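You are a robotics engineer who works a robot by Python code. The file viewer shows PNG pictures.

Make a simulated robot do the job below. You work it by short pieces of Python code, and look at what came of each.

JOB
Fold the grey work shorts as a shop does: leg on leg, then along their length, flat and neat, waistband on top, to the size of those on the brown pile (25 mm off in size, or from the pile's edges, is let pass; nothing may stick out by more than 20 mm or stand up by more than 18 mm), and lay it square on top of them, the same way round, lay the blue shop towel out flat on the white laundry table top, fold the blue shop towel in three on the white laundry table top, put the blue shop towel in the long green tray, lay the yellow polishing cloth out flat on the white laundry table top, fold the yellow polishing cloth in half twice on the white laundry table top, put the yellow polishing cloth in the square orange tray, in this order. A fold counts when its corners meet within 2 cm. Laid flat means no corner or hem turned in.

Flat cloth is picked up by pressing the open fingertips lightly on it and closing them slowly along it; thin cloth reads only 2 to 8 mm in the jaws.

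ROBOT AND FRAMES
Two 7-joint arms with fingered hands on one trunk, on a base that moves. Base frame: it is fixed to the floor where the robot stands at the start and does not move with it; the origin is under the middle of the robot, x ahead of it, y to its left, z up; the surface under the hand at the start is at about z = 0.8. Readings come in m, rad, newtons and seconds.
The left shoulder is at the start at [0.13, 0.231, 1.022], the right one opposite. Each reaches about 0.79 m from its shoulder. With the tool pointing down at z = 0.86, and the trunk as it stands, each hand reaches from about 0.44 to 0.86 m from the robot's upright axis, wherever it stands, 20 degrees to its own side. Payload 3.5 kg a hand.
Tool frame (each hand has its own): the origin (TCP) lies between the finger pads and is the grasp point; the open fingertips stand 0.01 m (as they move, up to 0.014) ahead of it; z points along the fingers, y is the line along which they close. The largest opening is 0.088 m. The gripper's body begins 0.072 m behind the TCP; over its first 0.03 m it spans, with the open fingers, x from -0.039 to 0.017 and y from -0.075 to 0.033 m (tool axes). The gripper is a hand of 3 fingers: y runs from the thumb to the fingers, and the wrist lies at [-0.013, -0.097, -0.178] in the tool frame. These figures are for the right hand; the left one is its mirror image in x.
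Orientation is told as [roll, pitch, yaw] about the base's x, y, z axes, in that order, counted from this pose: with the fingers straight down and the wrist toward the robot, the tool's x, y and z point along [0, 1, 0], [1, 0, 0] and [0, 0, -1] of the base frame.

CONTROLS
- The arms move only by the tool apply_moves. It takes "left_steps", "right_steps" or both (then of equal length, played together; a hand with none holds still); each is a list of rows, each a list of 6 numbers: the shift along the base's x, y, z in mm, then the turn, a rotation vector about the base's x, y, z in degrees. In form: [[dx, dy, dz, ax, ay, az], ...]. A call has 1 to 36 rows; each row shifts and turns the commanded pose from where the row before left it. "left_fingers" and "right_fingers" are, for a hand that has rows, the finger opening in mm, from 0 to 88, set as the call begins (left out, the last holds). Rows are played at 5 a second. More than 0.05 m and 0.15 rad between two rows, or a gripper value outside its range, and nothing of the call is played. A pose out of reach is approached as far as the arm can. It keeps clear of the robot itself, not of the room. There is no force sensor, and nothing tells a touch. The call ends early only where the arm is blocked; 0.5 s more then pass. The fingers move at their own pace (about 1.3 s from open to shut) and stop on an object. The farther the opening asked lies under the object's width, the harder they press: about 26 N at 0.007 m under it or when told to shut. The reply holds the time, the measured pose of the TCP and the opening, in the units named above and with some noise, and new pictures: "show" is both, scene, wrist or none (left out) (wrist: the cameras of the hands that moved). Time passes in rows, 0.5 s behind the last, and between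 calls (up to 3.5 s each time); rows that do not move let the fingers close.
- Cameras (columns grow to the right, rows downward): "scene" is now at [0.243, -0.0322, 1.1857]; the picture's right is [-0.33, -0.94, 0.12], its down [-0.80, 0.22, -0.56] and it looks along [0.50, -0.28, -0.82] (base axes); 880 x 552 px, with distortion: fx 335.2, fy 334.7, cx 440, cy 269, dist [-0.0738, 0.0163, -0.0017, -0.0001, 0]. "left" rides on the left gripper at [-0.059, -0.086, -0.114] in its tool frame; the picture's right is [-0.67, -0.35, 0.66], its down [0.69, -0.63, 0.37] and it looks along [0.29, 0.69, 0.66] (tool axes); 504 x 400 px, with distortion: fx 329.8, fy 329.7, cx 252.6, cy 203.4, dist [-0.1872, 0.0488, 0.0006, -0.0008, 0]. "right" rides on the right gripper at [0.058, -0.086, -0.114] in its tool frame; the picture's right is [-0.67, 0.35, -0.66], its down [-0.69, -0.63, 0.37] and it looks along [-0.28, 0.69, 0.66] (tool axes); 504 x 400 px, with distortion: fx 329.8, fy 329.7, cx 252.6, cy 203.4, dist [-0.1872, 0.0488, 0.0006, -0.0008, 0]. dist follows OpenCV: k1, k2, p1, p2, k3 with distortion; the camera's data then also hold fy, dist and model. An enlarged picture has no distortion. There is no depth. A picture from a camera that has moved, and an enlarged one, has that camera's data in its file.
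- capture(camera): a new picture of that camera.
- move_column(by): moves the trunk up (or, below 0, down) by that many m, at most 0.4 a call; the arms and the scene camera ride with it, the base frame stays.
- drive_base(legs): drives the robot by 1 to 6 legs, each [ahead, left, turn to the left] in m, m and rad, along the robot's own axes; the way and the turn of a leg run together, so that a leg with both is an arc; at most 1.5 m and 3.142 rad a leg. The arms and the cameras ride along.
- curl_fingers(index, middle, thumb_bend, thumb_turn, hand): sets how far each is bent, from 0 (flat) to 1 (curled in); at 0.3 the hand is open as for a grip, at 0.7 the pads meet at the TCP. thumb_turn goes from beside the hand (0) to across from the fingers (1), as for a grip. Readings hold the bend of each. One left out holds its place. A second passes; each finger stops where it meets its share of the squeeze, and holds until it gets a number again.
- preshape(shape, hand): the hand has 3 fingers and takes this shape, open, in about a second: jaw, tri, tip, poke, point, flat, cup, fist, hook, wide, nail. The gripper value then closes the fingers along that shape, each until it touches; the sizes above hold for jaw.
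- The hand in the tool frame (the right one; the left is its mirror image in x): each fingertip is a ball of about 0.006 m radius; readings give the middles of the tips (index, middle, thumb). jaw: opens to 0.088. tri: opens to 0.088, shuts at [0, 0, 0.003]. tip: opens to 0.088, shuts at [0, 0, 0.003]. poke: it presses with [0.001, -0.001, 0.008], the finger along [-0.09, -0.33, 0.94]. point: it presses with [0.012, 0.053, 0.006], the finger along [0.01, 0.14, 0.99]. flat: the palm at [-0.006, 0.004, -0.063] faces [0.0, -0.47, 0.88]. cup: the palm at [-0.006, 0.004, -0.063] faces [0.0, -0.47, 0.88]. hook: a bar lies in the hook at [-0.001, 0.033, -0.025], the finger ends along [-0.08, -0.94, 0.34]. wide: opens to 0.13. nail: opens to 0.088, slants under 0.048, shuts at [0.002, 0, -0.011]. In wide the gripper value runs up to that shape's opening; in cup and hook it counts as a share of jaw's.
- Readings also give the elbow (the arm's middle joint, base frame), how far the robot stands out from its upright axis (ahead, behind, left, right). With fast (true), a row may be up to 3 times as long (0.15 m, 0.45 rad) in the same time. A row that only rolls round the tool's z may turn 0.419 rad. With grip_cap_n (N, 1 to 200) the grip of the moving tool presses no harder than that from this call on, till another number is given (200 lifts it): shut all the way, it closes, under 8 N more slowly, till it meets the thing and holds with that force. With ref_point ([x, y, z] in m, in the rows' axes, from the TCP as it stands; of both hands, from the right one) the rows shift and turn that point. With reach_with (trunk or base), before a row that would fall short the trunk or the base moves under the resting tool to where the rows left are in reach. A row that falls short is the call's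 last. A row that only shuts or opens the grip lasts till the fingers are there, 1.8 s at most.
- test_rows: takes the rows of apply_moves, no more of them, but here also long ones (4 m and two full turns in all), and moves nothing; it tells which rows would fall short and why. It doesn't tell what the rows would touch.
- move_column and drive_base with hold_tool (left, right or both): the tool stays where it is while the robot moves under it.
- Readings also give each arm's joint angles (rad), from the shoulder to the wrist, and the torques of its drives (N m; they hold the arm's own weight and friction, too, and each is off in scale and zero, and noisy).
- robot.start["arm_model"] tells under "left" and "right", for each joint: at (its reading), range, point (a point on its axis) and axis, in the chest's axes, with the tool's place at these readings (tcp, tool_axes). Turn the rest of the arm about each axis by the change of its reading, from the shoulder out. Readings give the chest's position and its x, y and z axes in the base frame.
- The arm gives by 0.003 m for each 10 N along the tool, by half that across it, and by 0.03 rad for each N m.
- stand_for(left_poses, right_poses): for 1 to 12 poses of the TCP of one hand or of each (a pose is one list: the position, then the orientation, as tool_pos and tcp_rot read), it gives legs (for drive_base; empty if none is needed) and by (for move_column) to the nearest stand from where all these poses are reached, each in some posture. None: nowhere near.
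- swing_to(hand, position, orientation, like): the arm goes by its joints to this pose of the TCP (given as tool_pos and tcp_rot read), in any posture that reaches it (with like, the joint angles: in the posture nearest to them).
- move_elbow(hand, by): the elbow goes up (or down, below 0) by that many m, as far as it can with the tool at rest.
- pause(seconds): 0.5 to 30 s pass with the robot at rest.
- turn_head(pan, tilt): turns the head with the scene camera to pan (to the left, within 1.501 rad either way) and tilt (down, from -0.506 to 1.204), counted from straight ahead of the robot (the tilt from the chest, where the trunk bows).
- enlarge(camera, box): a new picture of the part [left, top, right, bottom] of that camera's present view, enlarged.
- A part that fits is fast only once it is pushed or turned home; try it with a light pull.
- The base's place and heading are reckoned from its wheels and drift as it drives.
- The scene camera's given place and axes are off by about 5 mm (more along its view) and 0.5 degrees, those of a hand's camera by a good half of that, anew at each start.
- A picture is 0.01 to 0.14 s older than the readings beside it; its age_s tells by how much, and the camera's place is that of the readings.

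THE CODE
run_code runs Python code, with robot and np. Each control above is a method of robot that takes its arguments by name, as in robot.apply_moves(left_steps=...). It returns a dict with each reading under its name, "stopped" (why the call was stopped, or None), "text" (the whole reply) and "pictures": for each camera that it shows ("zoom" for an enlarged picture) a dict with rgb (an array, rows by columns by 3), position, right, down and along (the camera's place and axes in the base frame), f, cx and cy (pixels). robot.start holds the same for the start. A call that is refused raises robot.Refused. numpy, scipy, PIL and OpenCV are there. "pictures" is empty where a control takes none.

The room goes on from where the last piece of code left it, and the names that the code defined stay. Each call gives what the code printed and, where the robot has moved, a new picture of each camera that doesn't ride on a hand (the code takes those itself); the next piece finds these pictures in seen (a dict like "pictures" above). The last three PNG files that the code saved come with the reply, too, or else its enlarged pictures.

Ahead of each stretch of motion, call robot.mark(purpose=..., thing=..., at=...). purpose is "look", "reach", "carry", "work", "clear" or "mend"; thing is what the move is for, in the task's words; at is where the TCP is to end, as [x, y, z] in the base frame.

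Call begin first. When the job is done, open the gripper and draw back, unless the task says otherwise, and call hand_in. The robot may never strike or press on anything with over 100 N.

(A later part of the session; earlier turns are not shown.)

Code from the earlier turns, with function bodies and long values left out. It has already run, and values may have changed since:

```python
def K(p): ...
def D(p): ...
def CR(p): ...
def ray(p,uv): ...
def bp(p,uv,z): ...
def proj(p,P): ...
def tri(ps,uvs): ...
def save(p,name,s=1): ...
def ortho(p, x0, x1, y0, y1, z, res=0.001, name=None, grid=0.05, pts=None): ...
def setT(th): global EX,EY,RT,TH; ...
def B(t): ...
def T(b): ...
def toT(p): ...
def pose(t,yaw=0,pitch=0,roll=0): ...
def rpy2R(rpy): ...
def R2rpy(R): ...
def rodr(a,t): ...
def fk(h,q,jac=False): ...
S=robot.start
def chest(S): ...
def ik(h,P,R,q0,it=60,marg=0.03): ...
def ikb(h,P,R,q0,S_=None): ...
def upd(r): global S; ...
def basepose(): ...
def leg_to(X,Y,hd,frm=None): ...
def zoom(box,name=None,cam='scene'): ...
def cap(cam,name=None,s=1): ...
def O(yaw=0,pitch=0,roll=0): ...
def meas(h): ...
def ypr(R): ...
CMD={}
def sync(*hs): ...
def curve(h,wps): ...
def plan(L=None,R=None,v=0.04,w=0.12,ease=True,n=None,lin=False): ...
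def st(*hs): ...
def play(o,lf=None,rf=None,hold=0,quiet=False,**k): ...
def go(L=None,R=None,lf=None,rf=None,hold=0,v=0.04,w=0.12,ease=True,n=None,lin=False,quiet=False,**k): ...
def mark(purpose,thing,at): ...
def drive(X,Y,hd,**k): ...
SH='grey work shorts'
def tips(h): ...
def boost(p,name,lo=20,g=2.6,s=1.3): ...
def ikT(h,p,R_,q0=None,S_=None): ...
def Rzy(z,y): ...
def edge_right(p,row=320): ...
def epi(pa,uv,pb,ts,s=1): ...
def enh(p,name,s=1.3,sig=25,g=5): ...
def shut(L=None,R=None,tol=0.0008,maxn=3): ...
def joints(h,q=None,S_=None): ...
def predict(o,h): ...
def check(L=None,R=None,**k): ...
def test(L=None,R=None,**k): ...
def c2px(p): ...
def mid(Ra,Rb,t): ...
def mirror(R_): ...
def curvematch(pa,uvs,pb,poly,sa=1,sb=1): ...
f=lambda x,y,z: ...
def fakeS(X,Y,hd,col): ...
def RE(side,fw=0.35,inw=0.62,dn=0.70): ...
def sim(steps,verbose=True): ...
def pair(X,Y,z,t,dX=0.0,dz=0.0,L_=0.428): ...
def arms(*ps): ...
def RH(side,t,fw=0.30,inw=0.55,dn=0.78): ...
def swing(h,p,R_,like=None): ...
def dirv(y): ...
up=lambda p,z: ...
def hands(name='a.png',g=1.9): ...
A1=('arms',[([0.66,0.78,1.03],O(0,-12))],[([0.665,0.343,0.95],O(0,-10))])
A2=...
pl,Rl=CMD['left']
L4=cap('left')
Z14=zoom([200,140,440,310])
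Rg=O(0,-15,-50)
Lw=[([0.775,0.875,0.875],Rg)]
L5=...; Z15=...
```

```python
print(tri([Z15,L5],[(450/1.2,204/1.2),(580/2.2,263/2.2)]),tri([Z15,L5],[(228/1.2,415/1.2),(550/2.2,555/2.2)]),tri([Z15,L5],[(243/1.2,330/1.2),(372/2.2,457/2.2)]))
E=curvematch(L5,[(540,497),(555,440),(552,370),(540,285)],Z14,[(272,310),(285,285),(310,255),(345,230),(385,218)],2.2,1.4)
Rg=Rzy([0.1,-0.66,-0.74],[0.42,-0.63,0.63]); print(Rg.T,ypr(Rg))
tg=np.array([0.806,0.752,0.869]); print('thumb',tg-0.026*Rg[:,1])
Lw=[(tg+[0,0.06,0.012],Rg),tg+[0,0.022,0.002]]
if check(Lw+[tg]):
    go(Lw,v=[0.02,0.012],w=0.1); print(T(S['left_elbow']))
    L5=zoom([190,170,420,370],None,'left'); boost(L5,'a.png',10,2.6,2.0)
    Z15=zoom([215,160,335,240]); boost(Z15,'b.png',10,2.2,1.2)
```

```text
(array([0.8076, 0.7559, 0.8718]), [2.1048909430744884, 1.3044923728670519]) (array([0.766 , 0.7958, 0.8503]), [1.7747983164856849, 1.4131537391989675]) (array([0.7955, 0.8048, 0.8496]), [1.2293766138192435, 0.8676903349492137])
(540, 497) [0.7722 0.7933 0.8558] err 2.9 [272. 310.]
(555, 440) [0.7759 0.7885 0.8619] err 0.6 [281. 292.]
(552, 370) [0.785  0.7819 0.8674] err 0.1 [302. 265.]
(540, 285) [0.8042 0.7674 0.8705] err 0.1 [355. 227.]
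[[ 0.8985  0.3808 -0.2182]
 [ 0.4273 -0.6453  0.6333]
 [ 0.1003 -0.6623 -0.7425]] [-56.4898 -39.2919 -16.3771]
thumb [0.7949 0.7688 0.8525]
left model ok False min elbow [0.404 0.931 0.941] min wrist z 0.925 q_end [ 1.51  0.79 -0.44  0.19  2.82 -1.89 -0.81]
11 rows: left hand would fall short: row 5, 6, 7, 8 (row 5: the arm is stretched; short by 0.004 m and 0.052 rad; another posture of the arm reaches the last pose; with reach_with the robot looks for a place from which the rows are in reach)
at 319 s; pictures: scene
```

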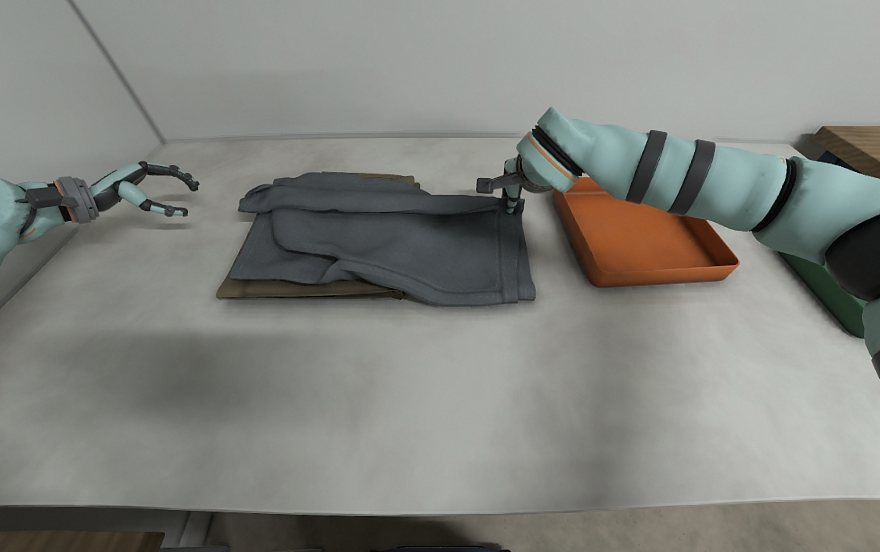

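```python
th=np.array([0.796,0.768,0.856])
for zz,yy in (([0.22,-0.62,-0.75],[0.45,-0.6,0.63]),([0.3,-0.6,-0.74],[0.5,-0.55,0.63]),([0.3,-0.62,-0.72],[0.62,-0.45,0.63])):
    Rg=Rzy(zz,yy); tg=th+0.026*Rg[:,1]
    Lw=[(tg+[-0.005,0.05,0.012],Rg),tg+[0,0.022,0.002]]
    ok=check(Lw+[tg])
    if ok: break
print(ypr(Rg),tg)
if ok:
    go(Lw,v=[0.02,0.012],w=0.1); print(T(S['left_elbow']))
    L5=zoom([190,170,420,370],None,'left'); boost(L5,'a.png',10,2.6,2.0)
    Z15=zoom([215,160,335,240]); boost(Z15,'b.png',10,2.2,1.2)
```

```text
left model ok True min elbow [0.454 0.874 0.925] min wrist z 0.93 q_end [ 1.22  0.91 -0.32  0.77  2.63 -1.47 -0.78]
11 rows: every row is in reach
[-53.1526 -39.944  -11.3157] [0.808  0.752  0.8727]
left at [0.8107 0.7731 0.8743] ypr [-53.2 -40.  -11.4] err [ 2.7 -1.  -0.4] w 0.0404 q [ 1.23  0.83 -0.03  0.69  2.44 -1.67 -0.69]
[0.4596 0.8614 0.9201]
at 323 s; pictures: scene, a.png, b.png
```

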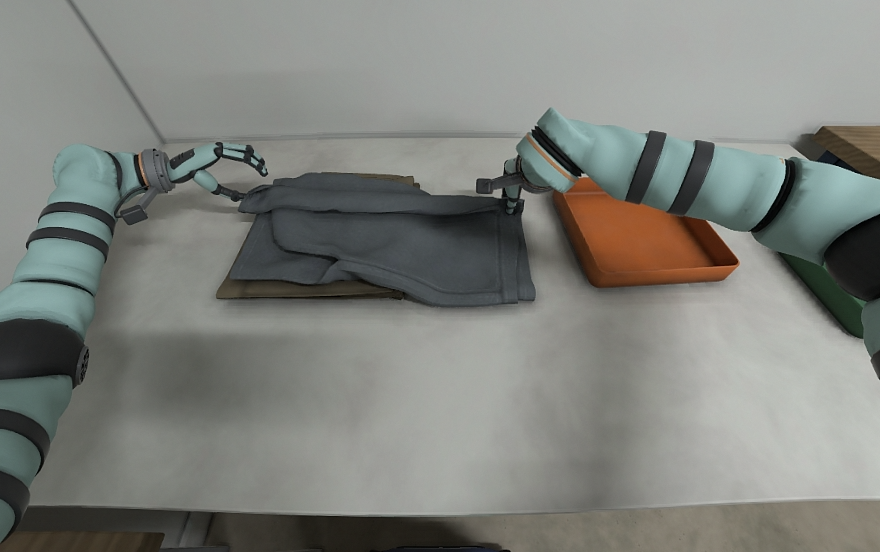

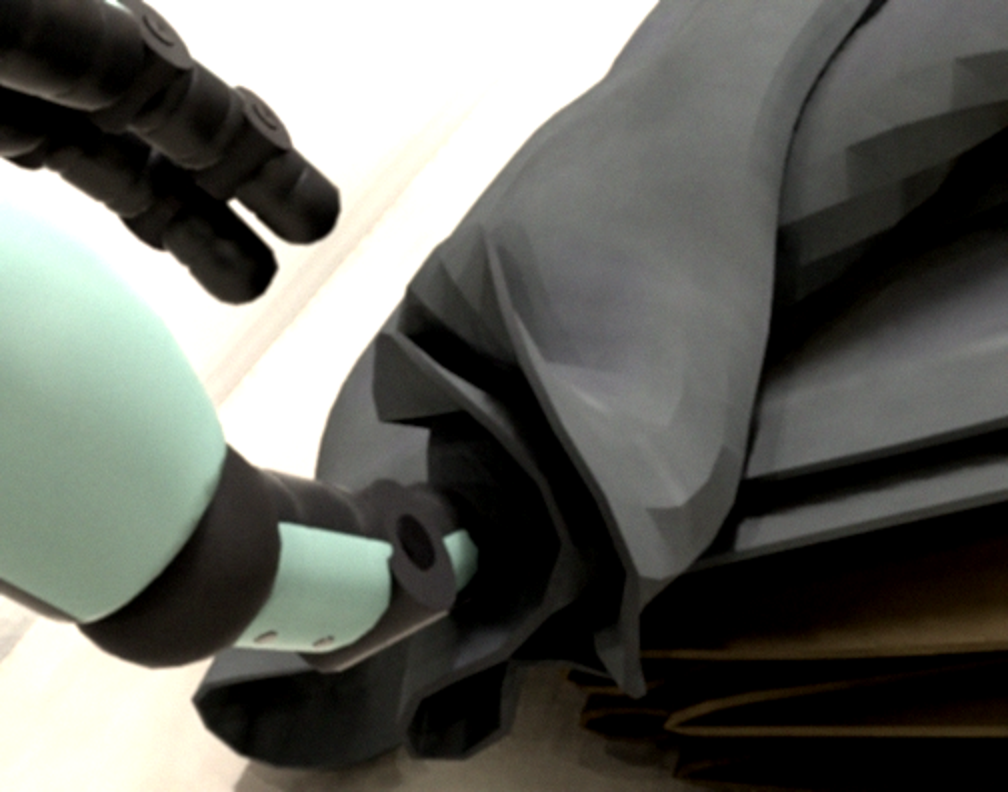

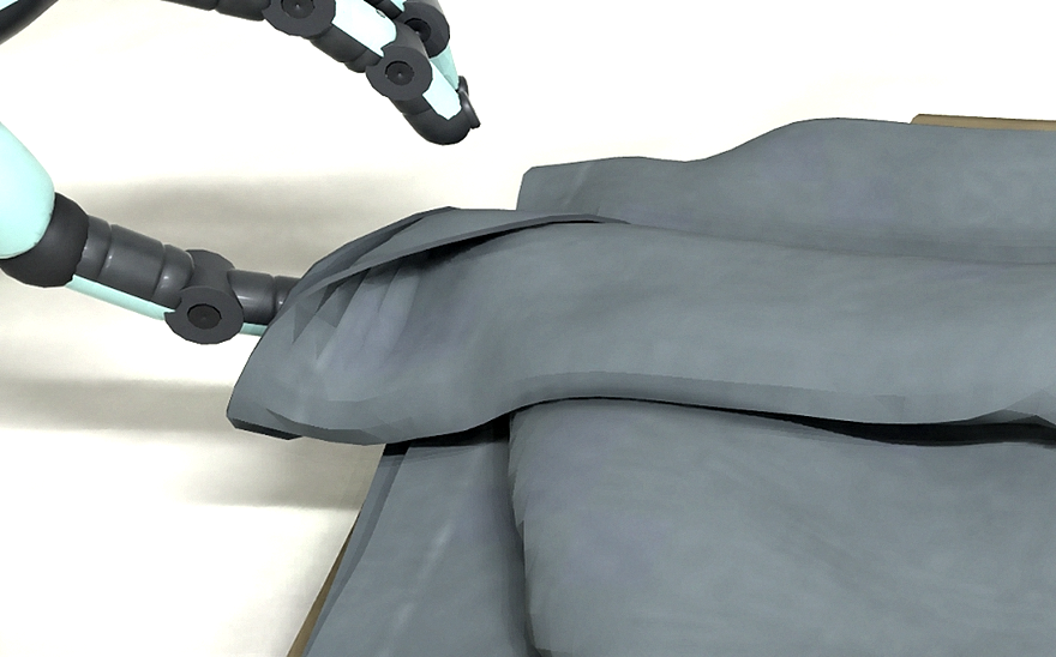

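```python
go([[0.803,0.757,0.877]],v=0.007)
go([[0.796,0.752,0.875]],n=4,ease=False,lf=0); shut(L=1); print(T(S['left_elbow']))
L5=zoom([190,170,420,370],None,'left'); boost(L5,'a.png',10,2.6,2.0)
Z15=zoom([215,160,335,240]); boost(Z15,'b.png',10,2.2,1.2)
```

```text
left at [0.8036 0.7572 0.8766] ypr [-53.2 -40.  -11.4] err [ 0.6  0.2 -0.4] w 0.0404 q [ 1.16  0.83 -0.03  0.84  2.41 -1.59 -0.64]
left at [0.7947 0.7525 0.8744] ypr [-53.2 -40.  -11.4] err [-1.3  0.5 -0.6] w 0.013 q [ 1.11  0.84 -0.02  0.92  2.4  -1.56 -0.62]
left at [0.7947 0.7526 0.8743] ypr [-53.2 -40.  -11.4] err [-1.3  0.6 -0.7] w 0.0 q [ 1.11  0.84 -0.02  0.92  2.4  -1.56 -0.62]
[[[-0.0058, 0.003, 0.0042], [0.0092, 0.0023, 0.0031], [0.0002, -0.0103, 0.0032]]]
[0.4417 0.867  0.8937]
at 326 s; pictures: scene, a.png, b.png
```

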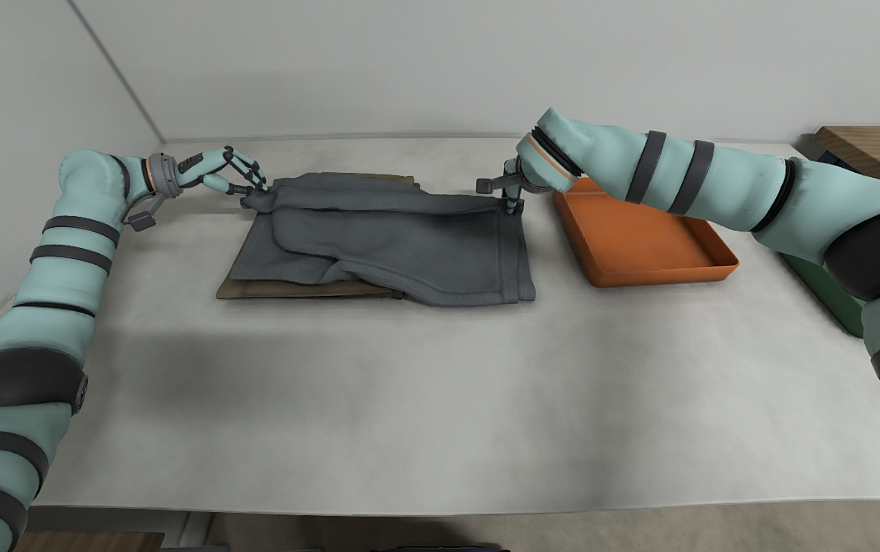

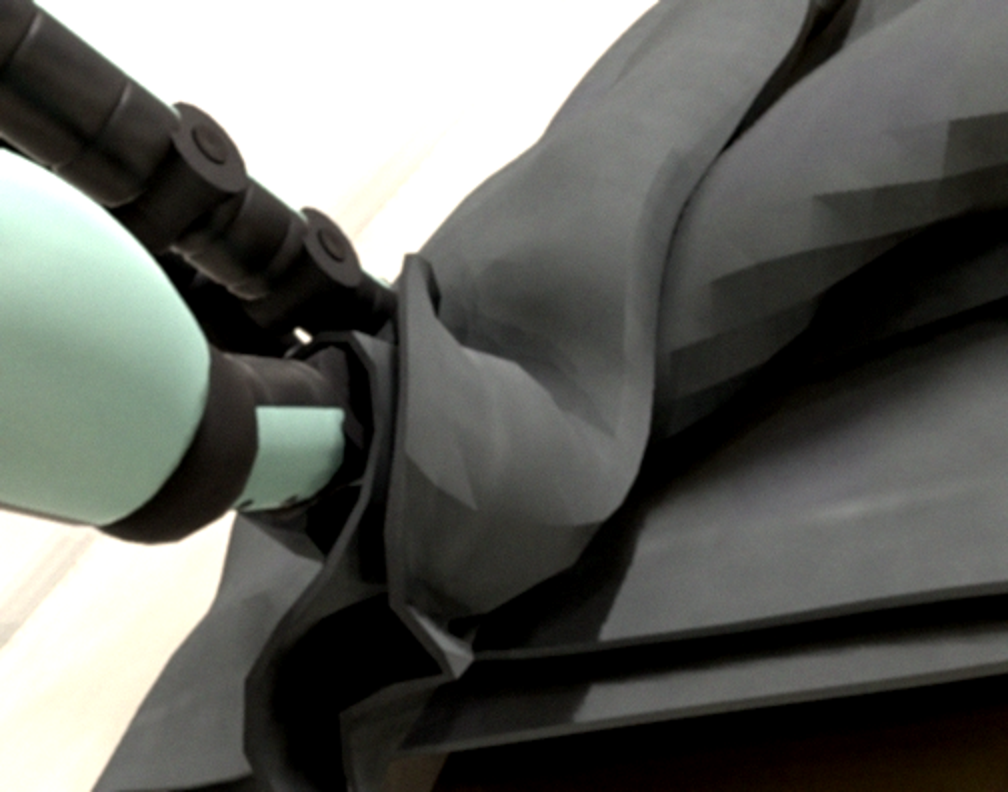

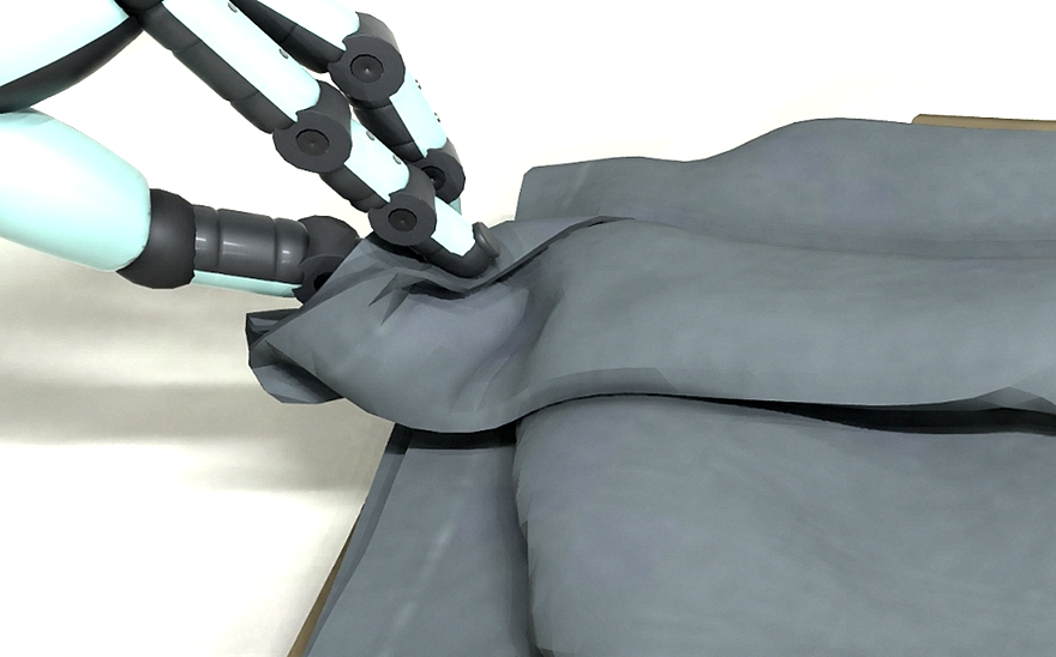

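```python
Rl=CMD['left'][1]; Re=O(-15,-15,-25)
Lw=[([0.785,0.76,0.92],mid(Rl,Re,0.35)),([0.745,0.77,0.975],mid(Rl,Re,0.7)),([0.68,0.775,1.01],Re)]
Rw=[([0.775,0.345,0.865],O(0,-6)),([0.735,0.345,0.905],O(0,-8)),([0.675,0.345,0.945],O(0,-10))]
if check(Lw,Rw,v=0.016) or True:
    o=plan(Lw,Rw,v=0.016); J,q,ok=predict(o,'left'); print(J[:,3,2].round(3))
```

```text
left model ok True min elbow [0.446 0.869 0.895] min wrist z 0.933 q_end [ 0.9   1.52 -0.11  1.74  2.18 -1.21  0.61]
right model ok True min elbow [0.503 0.104 1.034] min wrist z 0.968 q_end [ 1.98  1.15 -1.33  2.09 -2.61  1.67 -2.19]
13 rows: every row is in reach
[0.895 0.897 0.901 0.908 0.917 0.926 0.936 0.948 0.959 0.97  0.981 0.994
 1.007 1.014]
at 326 s; pictures: scene
```

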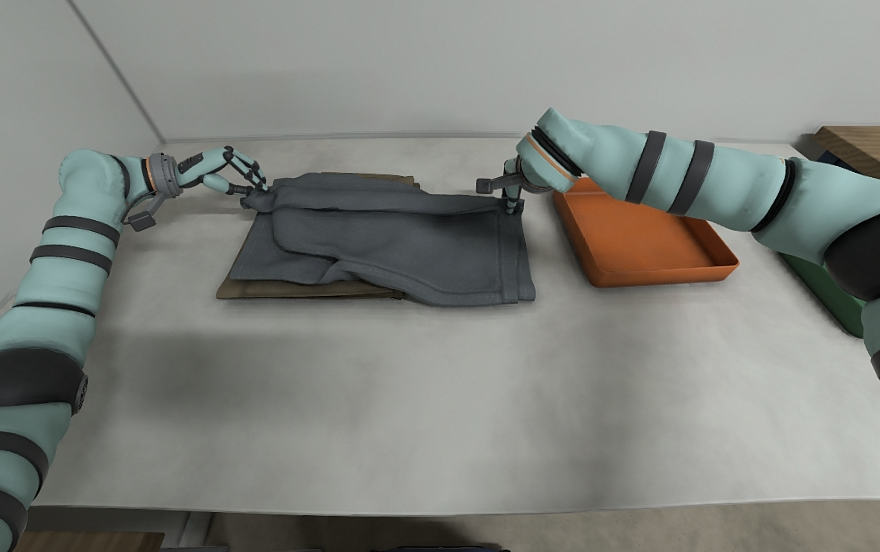

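```python
upd(robot.move_elbow(hand='left',by=0.05)); print(T(S['left_elbow']))
if check(Lw,Rw,v=0.016):
    go(Lw,Rw,v=0.016); print(T(S['left_elbow']),S['left_fingertips'])
    L5=cap('left'); boost(L5,'a.png',10,2.2,2.0)
    Z15=zoom([100,70,420,330]); boost(Z15,'b.png',10,2.2,1.3)
```

```text
[0.515  0.7211 0.9498]
left model ok True min elbow [0.52  0.724 0.945] min wrist z 0.933 q_end [ 2.24  0.12  1.8   1.78  0.36 -2.83 -0.06]
right model ok True min elbow [0.503 0.103 1.034] min wrist z 0.968 q_end [ 1.98  1.15 -1.33  2.09 -2.61  1.67 -2.19]
13 rows: every row is in reach
STOPPED: stopped in row 1 (left hand): the arm was blocked; the commanded pose is now the measured one
t: 329.6
left_tool_pos: [1.0414, -0.339, 0.8755]
left_tcp_rot: [-0.186, -0.686, -2.005]
left_width: 0.0
left_shape: jaw
left_bend: [0.7, 0.72, 0.7, 1.0]
left_fingertips: [[-0.0061, 0.0007, 0.0028], [0.009, -0.0007, 0.0021], [0.0027, -0.0057, 0.0016]]
left_joint angles: [1.375, 0.375, 1.063, 0.941, 1
left at [0.7961 0.7521 0.8755] ypr [-53.5 -39.3 -10.7] err [0. 0. 0.] w 0.0 q [ 1.38  0.38  1.06  0.94  1.65 -2.35 -0.32]
right at [0.7918 0.3452 0.839 ] ypr [-0.1 -5.   0. ] err [0. 0. 0.] w 0.0 q [ 1.77  0.9  -1.36  1.55 -2.57  1.35 -2.31]
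Traceback (most recent call last):
  File "code109", line 4, in <module>
    go(Lw,Rw,v=0.016); print(T(S['left_elbow']),S['left_fingertips'])
    ~~^^^^^^^^^^^^^^^
  File "code12", line 62, in go
    return play(plan(L,R,v,w,ease,n,lin),lf,rf,hold,quiet,**k)
  File "code12", line 55, in play
    sync(*o.keys()); print(r['text'][:300]); st(*o.keys()); raise RuntimeError('stopped')
                                                            ^^^^^^^^^^^^^^^^^^^^^^^^^^^^^
RuntimeError: stopped
at 330 s; pictures: scene
```

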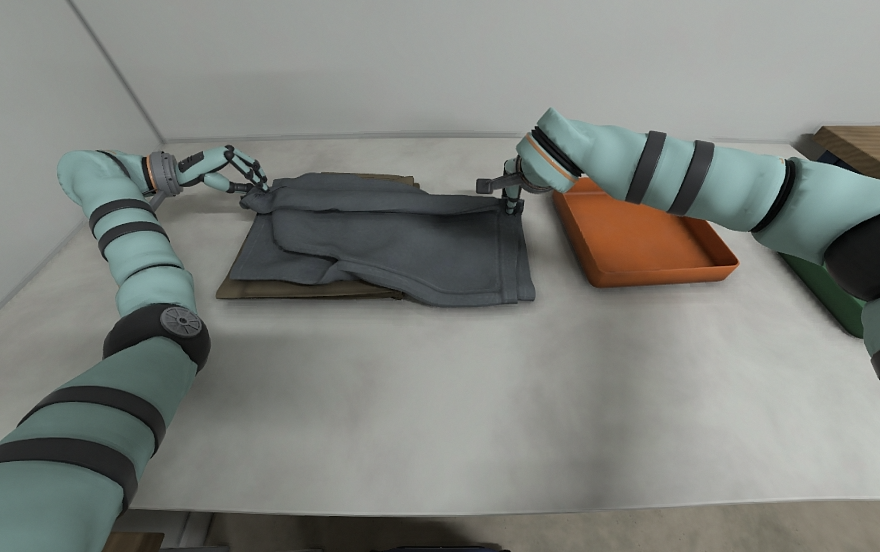

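```python
print(S['text'][:700]); print(T(S['left_elbow']))
def circle(h,n=60,step=0.08):
    cp,cR=chest(S); q0=np.array(S[h+'_joint angles']); P,Rt=fk(h,q0); out=[]
    for sg in (1,-1):
        q=q0.copy(); prev=None; L_=[]
        for i in range(n):
            J=fk(h,q,True)[2]; v=np.linalg.svd(J)[2][-1]
            if prev is None: v*=sg
            elif v@prev<0: v=-v
            prev=v; q2,ok=ik(h,P,Rt,q+step*v)
            if not ok or np.linalg.norm(q2-q)<0.02: break
            q=q2; L_.append((q.copy(),joints(h,q)[3]))
        out.append(L_)
    return out[0][::-1]+[(q0,joints(h,q0)[3])]+out[1]
for q,e in circle('left')[::4]: print(q.round(2),e.round(3))
```

```text
t: 329.6
left_tool_pos: [1.0414, -0.339, 0.8755]
left_tcp_rot: [-0.186, -0.686, -2.005]
left_width: 0.0
left_shape: jaw
left_bend: [0.7, 0.72, 0.7, 1.0]
left_fingertips: [[-0.0061, 0.0007, 0.0028], [0.009, -0.0007, 0.0021], [0.0027, -0.0057, 0.0016]]
left_joint angles: [1.375, 0.375, 1.063, 0.941, 1.649, -2.351, -0.319]
left_joint torques: [15.41, 6.45, -3.12, 4.14, 0.49, 0.42, 0.26]
left_elbow: [0.9016, -0.0727, 0.894]
right_tool_pos: [0.6821, -0.5299, 0.839]
right_tcp_rot: [0.0, -0.088, -1.074]
right_width: 0.0
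right_shape: jaw
right_bend: [0.7, 0.71, 0.7, 1.0]
right_fingertips: [[0.0053, 0.0046, 0.0031], [-0.0099, 0.0013, 0.0031], [0.0002, -0.0074, 0.0026]]
right_joint angles: [1.773, 0.9
[0.4954 0.7568 0.894 ]
[ 1.2   1.06 -0.56  0.93  2.83 -1.31 -0.86] [0.435 0.904 0.94 ]
[ 1.15  0.98 -0.35  0.93  2.65 -1.39 -0.76] [0.437 0.894 0.921]
[ 1.12  0.89 -0.14  0.93  2.48 -1.49 -0.66] [0.441 0.88  0.904]
[ 1.12  0.79  0.07  0.93  2.31 -1.62 -0.58] [0.448 0.862 0.889]
[ 1.14  0.69  0.27  0.93  2.16 -1.76 -0.5 ] [0.456 0.841 0.879]
[ 1.18  0.59  0.48  0.93  2.02 -1.91 -0.43] [0.466 0.818 0.874]
[ 1.23  0.5   0.69  0.93  1.88 -2.07 -0.38] [0.477 0.794 0.875]
[ 1.31  0.42  0.9   0.94  1.75 -2.23 -0.34] [0.489 0.771 0.883]
[ 1.4   0.36  1.12  0.94  1.61 -2.39 -0.32] [0.501 0.751 0.897]
[ 1.5   0.32  1.34  0.94  1.46 -2.52 -0.32] [0.511 0.734 0.917]
[ 1.6   0.31  1.55  0.95  1.27 -2.6  -0.37] [0.519 0.723 0.94 ]
[ 1.69  0.32  1.75  0.95  1.06 -2.63 -0.47] [0.525 0.718 0.963]
[ 1.77  0.34  1.91  0.94  0.83 -2.6  -0.59] [0.528 0.717 0.983]
[ 1.84  0.37  2.07  0.94  0.6  -2.54 -0.72] [0.529 0.719 1.002]
[ 1.9   0.41  2.21  0.94  0.37 -2.46 -0.85] [0.529 0.725 1.019]
[ 1.95  0.46  2.35  0.94  0.14 -2.37 -0.98] [0.528 0.732 1.035]
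[ 2.    0.51  2.49  0.93 -0.09 -2.27 -1.1 ] [0.526 0.742 1.05 ]
[ 2.02  0.55  2.57  0.93 -0.22 -2.2  -1.17] [0.524 0.748 1.058]
[ 2.02  0.55  2.57  0.93 -0.22 -2.2  -1.17] [0.524 0.748 1.058]
[ 2.02  0.55  2.57  0.93 -0.22 -2.2  -1.17] [0.524 0.748 1.058]
[ 2.02  0.55  2.57  0.93 -0.22 -2.2  -1.17] [0.524 0.748 1.058]
[ 2.02  0.55  2.57  0.93 -0.22 -2.2  -1.17] [0.524 0.748 1.058]
[ 2.02  0.55  2.57  0.93 -0.22 -2.2  -1.17] [0.524 0.748 1.058]
at 330 s; pictures: none, as the robot has not moved
```

```python
pl,Rl=CMD['left']; pr,Rr=CMD['right']
Lw=[pl+[0,0.005,0.085]]; Rw=[pr+[-0.02,0,0.04]]
o=plan(Lw,Rw,v=0.02); J,q,ok=predict(o,'left'); print(J[:,3,2].round(3),q)
r=test(Lw,Rw,v=0.02)
if 'every row' in r['text'] and J[:,3,2].min()>0.888:
    go(Lw,Rw,v=0.02); print(T(S['left_elbow']),S['left_fingertips'], min(e[2] for q,e in circle('left')))
    L5=cap('left'); boost(L5,'a.png',10,2.2,2.0)
    Z15=zoom([140,100,400,310]); boost(Z15,'b.png',10,2.2,1.3)
```

```text
[0.894 0.898 0.905 0.913 0.922 0.931 0.935] [ 1.4955  0.4505  1.0051  0.9407  1.7152 -2.4214 -0.1202]
6 rows: every row is in reach
left at [0.7955 0.7576 0.9599] ypr [-53.5 -39.2 -10.7] err [-0.6  0.6 -0.6] w 0.0 q [ 1.48  0.46  0.97  0.96  1.76 -2.41 -0.1 ]
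right at [0.771  0.3466 0.8783] ypr [-0.1 -5.   0. ] err [-0.8  1.4 -0.7] w 0.0 q [ 1.85  0.96 -1.35  1.65 -2.54  1.44 -2.32]
[0.5058 0.7682 0.9347] [[-0.0061, 0.0007, 0.0028], [0.009, -0.0007, 0.0021], [0.0027, -0.0057, 0.0016]] 0.914907151309855
at 332 s; pictures: scene, a.png, b.png
```

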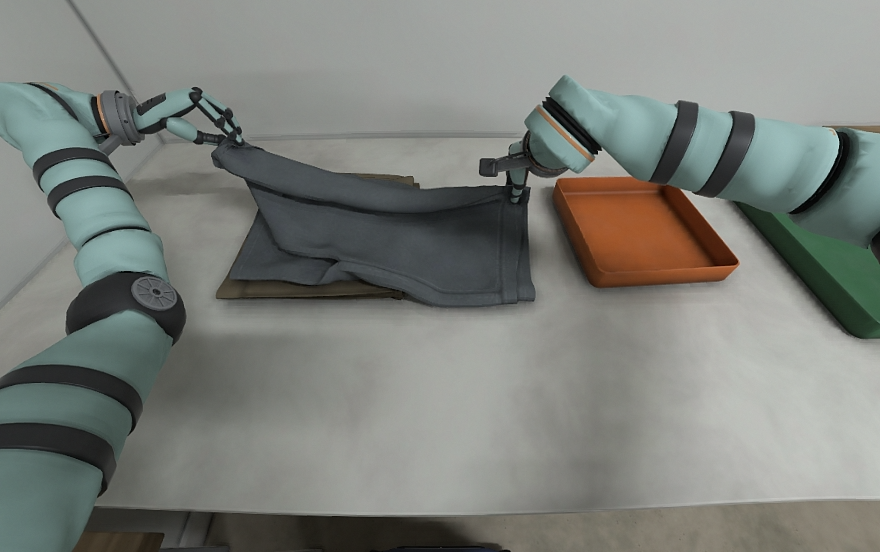

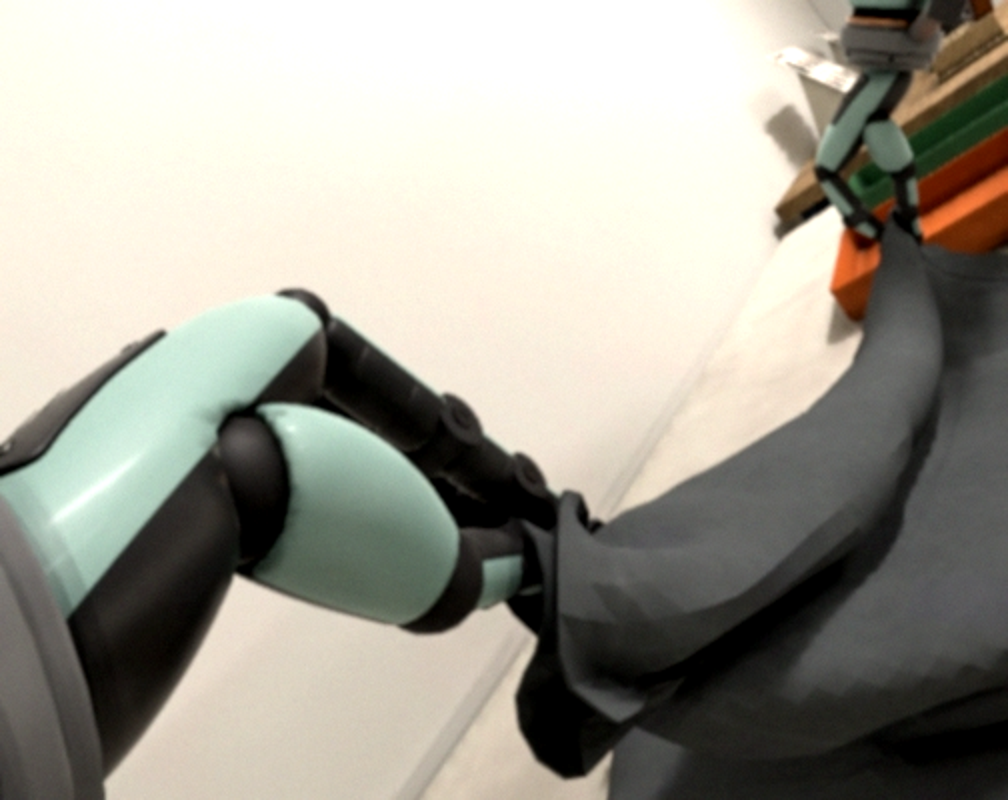

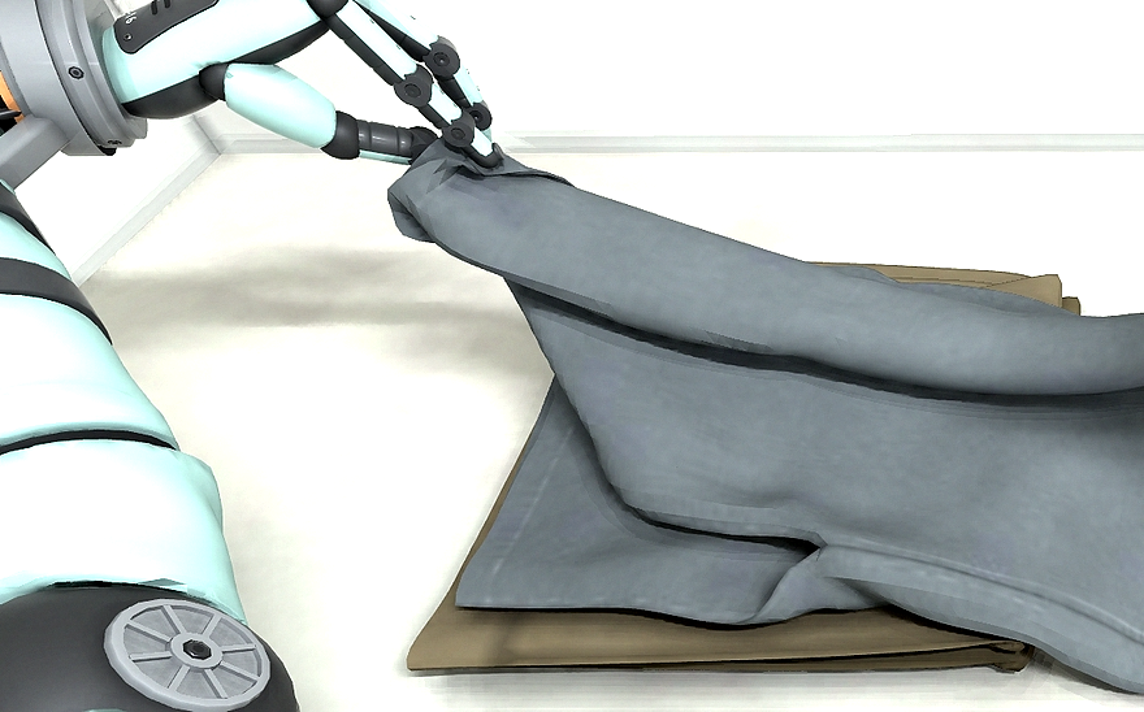

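```python
Rl=CMD['left'][1]; Re=O(-15,-15,-20)
Lw=[([0.785,0.762,0.995],mid(Rl,Re,0.2)),([0.74,0.77,1.02],mid(Rl,Re,0.65)),([0.68,0.775,1.035],Re)]
Rw=[([0.755,0.345,0.895],O(0,-6)),([0.72,0.345,0.92],O(0,-8)),([0.675,0.345,0.945],O(0,-10))]
if check(Lw,Rw,v=0.016):
    go(Lw,Rw,v=0.016); print(T(S['left_elbow']),S['left_fingertips'])
    L5=cap('left'); boost(L5,'a.png',10,2.2,2.0)
    Z15=zoom([60,40,440,330]); boost(Z15,'b.png',10,2.2,1.3)
```

```text
left model ok True min elbow [0.477 0.823 0.9  ] min wrist z 1.02 q_end [ 1.21  0.73  0.49  1.75  2.06 -2.55  1.21]
right model ok True min elbow [0.498 0.096 1.059] min wrist z 1.007 q_end [ 1.99  1.15 -1.34  2.09 -2.6   1.67 -2.19]
11 rows: every row is in reach
left at [0.6799 0.7739 1.0342] ypr [-14.8 -15.1 -20.5] err [-0.1 -1.1 -0.8] w 0.0 q [ 1.16  0.82  0.43  1.76  2.03 -2.37  1.14]
right at [0.6764 0.3451 0.944 ] ypr [-0.  -9.7  0.1] err [ 1.4  0.1 -1. ] w 0.0 q [ 2.    1.16 -1.34  2.09 -2.6   1.67 -2.18]
[0.4419 0.8745 0.9069] [[-0.0061, 0.0007, 0.0028], [0.009, -0.0007, 0.0021], [0.0027, -0.0057, 0.0016]]
at 335 s; pictures: scene, a.png, b.png
```

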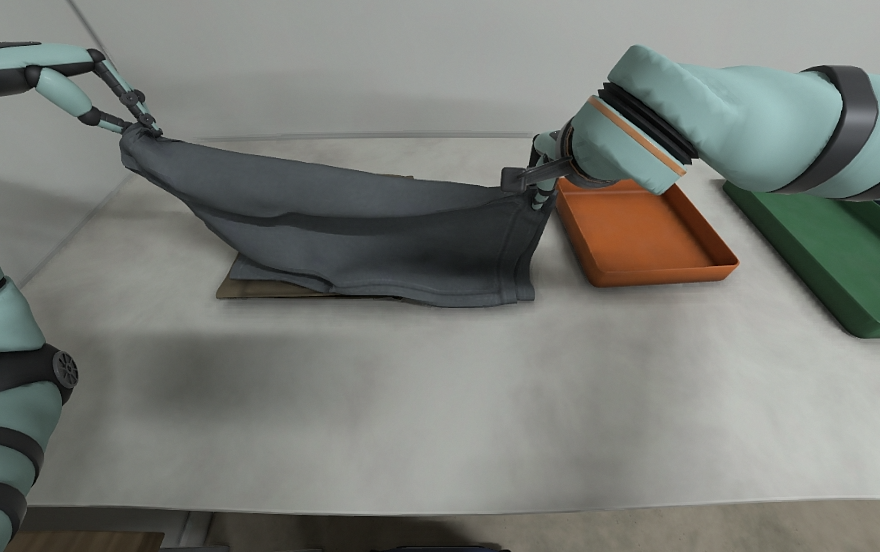

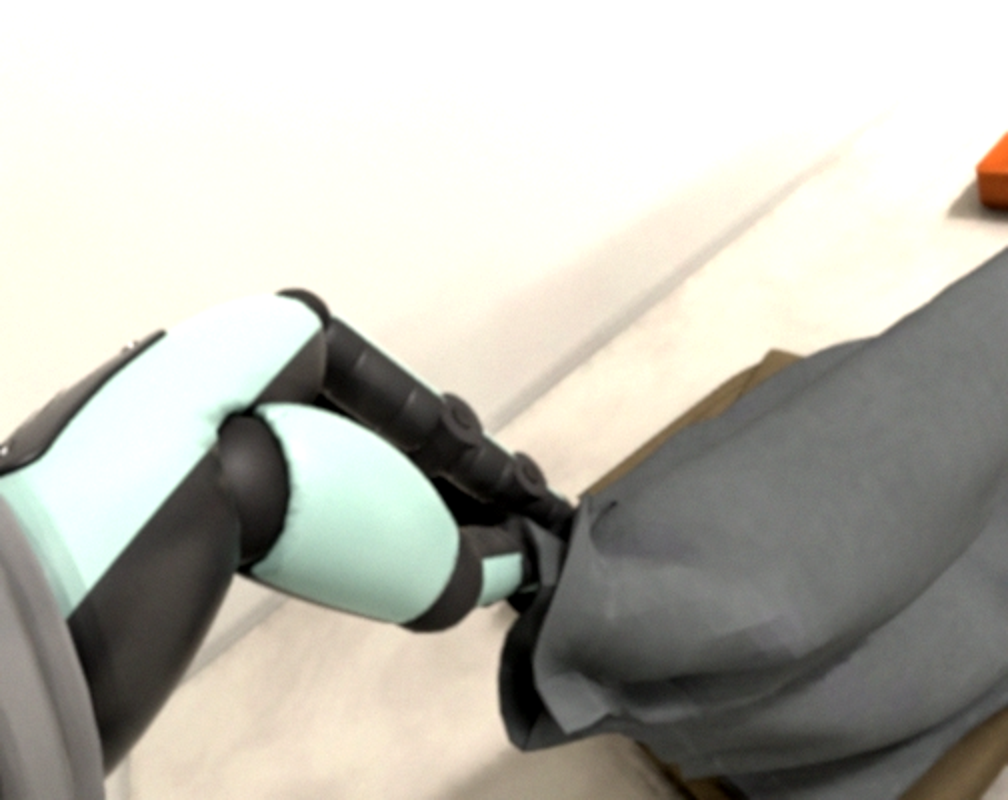

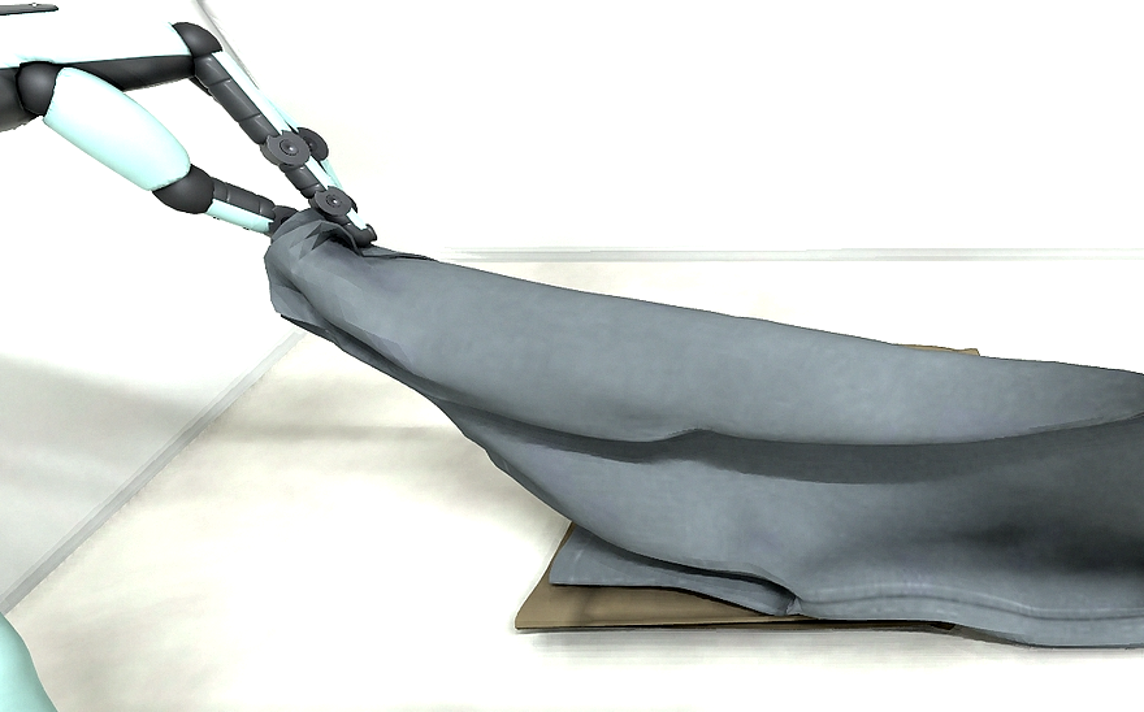

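```python
C=circle('left'); q0=np.array(S['left_joint angles']); i=int(np.argmin([np.linalg.norm(q-q0) for q,e in C]))
for q,e in C[max(0,i-12):i+13:3]: print(q.round(2),e.round(3))
out_up=(C[i+2][1][2]-C[i-2][1][2])*(C[i+2][1][1]-C[i-2][1][1])>0; print('rises outward',out_up)
if out_up:
    upd(robot.move_elbow(hand='left',by=0.15)); print(T(S['left_elbow']),S['left_joint angles'])
    drive(-0.07,0.46,0,hold_tool='both'); st(); print(T(S['left_elbow']))
```

```text
[ 1.26  0.63  0.58  1.77  2.2  -2.85  1.41] [0.476 0.823 0.9  ]
[ 1.23  0.69  0.53  1.77  2.12 -2.67  1.3 ] [0.468 0.839 0.9  ]
[ 1.19  0.76  0.48  1.77  2.06 -2.49  1.2 ] [0.456 0.859 0.902]
[ 1.14  0.85  0.41  1.76  2.02 -2.31  1.11] [0.441 0.883 0.908]
[ 1.09  0.96  0.34  1.76  2.01 -2.12  1.04] [0.423 0.906 0.918]
[ 1.05  1.07  0.26  1.76  2.01 -1.94  0.97] [0.404 0.928 0.933]
[ 1.01  1.19  0.18  1.76  2.02 -1.77  0.9 ] [0.384 0.948 0.952]
rises outward True
[0.3158 0.9794 1.0594] [1.07, 1.639, -0.295, 1.756, 2.192, -1.164, 0.616]
base [-0.066  0.459  0.38 ]
left at [0.6779 0.7767 1.0352] ypr [-14.8 -14.9 -20.3] err [0. 0. 0.] w 0.0 q [ 1.64  1.06 -0.52  0.88  2.   -1.44  0.34]
right at [0.6748 0.3481 0.9435] ypr [ 0.3 -9.9 -0. ] err [0. 0. 0.] w 0.0 q [ 1.94  0.86 -1.32  1.32 -2.46  1.35 -2.51]
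[0.3017 0.8754 1.0431]
at 340 s; pictures: scene
```

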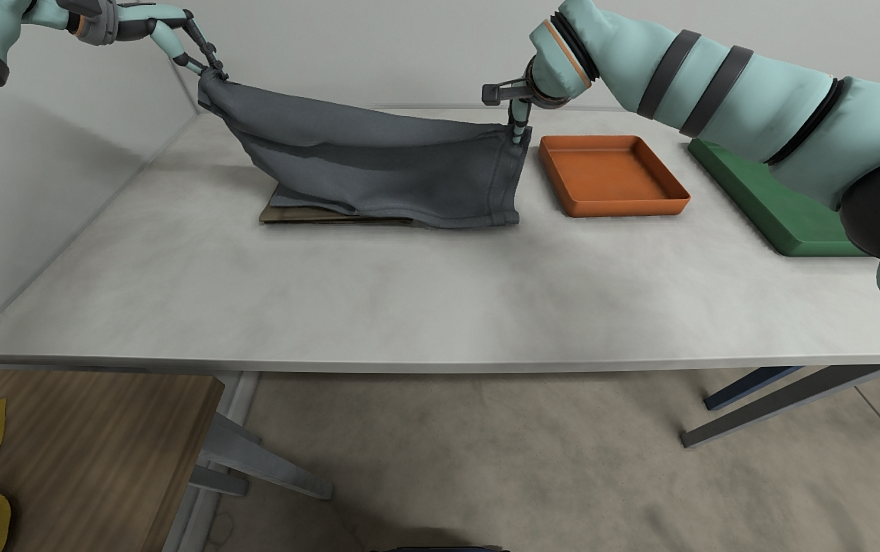

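```python
st()
print(basepose())
p=cap('scene','s.png')
hands()
```

```text
left at [0.6779 0.7767 1.0352] ypr [-14.8 -14.9 -20.3] err [0. 0. 0.] w 0.0 q [ 1.64  1.06 -0.52  0.88  2.   -1.44  0.34]
right at [0.6748 0.3481 0.9435] ypr [ 0.3 -9.9 -0. ] err [0. 0. 0.] w 0.0 q [ 1.94  0.86 -1.32  1.32 -2.46  1.35 -2.51]
(np.float64(-0.06584617956807791), np.float64(0.45914333343335), np.float64(0.3799948185673267))
at 341 s; pictures: s.png, a.png
```

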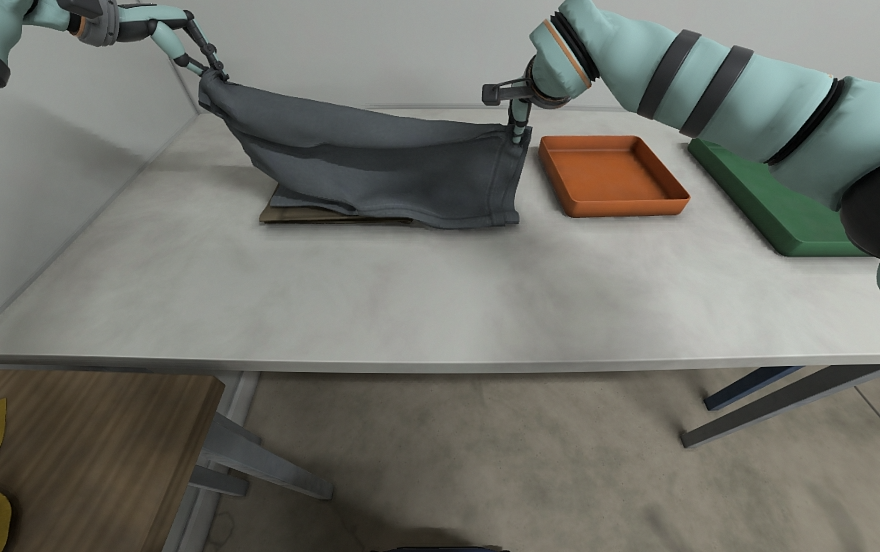

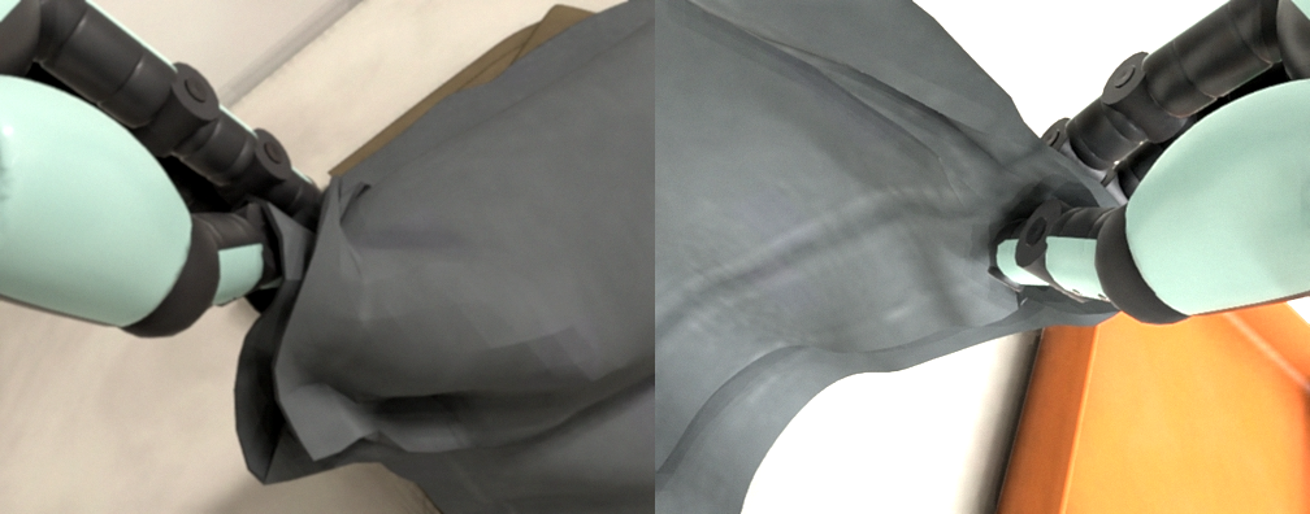

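```python
z=zoom([170,30,560,260]); boost(z,'z.png',15,2.0,1.3)
L=[((0.58,0.777,1.03),O(-12,-12,-17)),((0.49,0.775,0.975),O(-8,-5,-14)),((0.43,0.775,0.895),O(-5,0,-10)),((0.455,0.775,0.835),O(-5,0,-10))]
R=[((0.60,0.343,0.955),O(0,-8,0)),((0.53,0.338,0.935),O(0,-4,0)),((0.475,0.333,0.885),O(0,0,0)),((0.46,0.33,0.845),O(0,0,0))]
print(check(L,R,v=0.03))
print(S.keys())
```

```text
left model ok True min elbow [0.271 0.913 1.032] min wrist z 0.965 q_end [ 0.83  1.71 -0.57  2.13  1.57 -0.96  1.09]
right model ok True min elbow [0.296 0.042 1.068] min wrist z 0.979 q_end [ 1.8   1.18 -1.4   2.22 -2.64  1.62 -2.06]
14 rows: every row is in reach
True
dict_keys(['stopped', 'text', 't', 'left_tool_pos', 'left_tcp_rot', 'left_width', 'left_shape', 'left_bend', 'left_fingertips', 'left_joint angles', 'left_joint torques', 'left_elbow', 'right_tool_pos', 'right_tcp_rot', 'right_width', 'right_shape', 'right_bend', 'right_fingertips', 'right_joint angles', 'right_joint torques', 'right_elbow', 'trunk travel left (down, up)', 'robot x, y, heading', 'stands out', 'chest position', 'chest axes', 'head pan, tilt', 'pictures'])
at 341 s; pictures: scene, z.png
```

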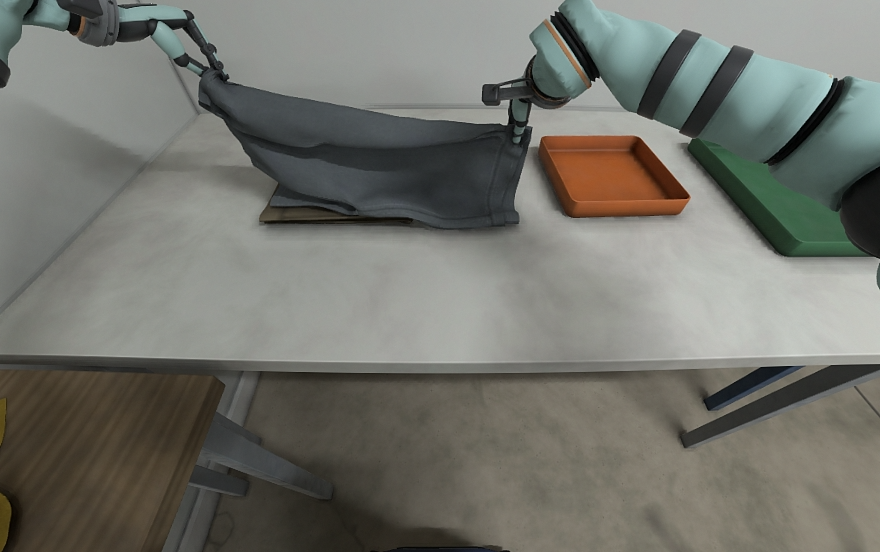

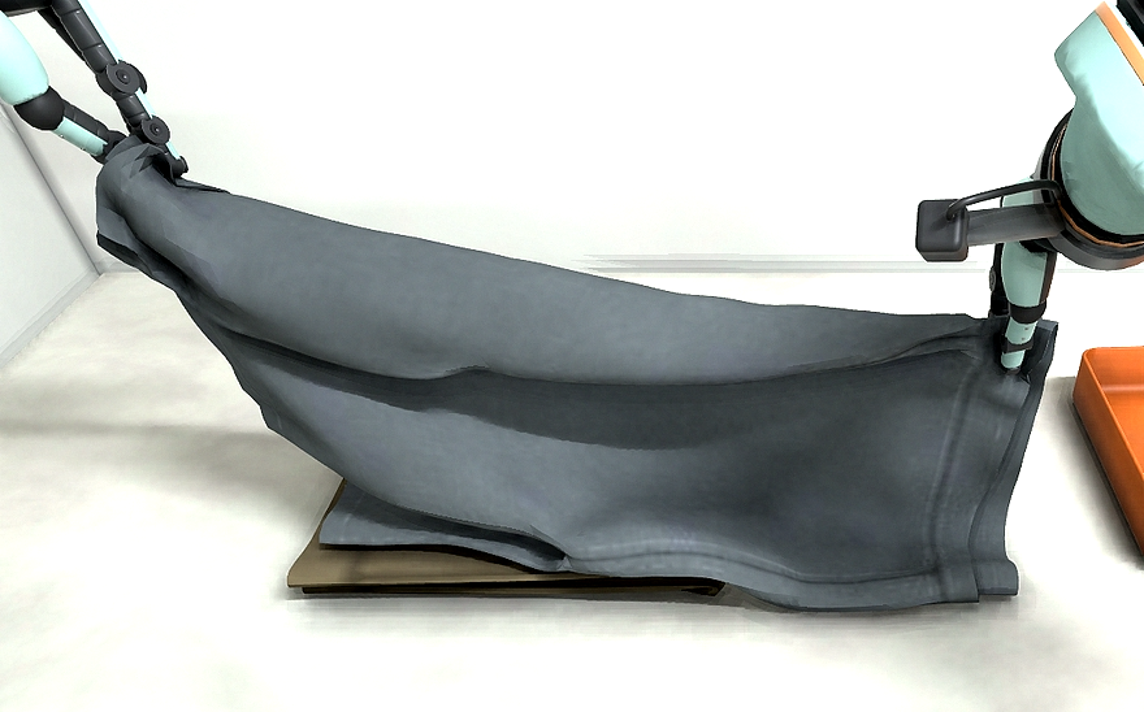

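```python
mark('mend',SH,(0.43,0.775,0.895))
go(L[:3],R[:3],v=0.03)
z=zoom([100,60,600,400]); boost(z,'z.png',15,2.0,1.2)
hands()
```

```text
left at [0.4285 0.773  0.8936] ypr [ -5.2  -0.3 -10.5] err [-1.5 -2.  -1.4] w 0.0 q [ 0.86  1.94 -0.5   2.22  1.78 -0.9   1.04]
right at [0.4738 0.333  0.8859] ypr [ 0.  -0.3 -0.1] err [-1.2  0.   0.9] w 0.0 q [ 1.91  1.19 -1.38  2.17 -2.52  1.64 -2.14]
at 345 s; pictures: scene, z.png, a.png
```

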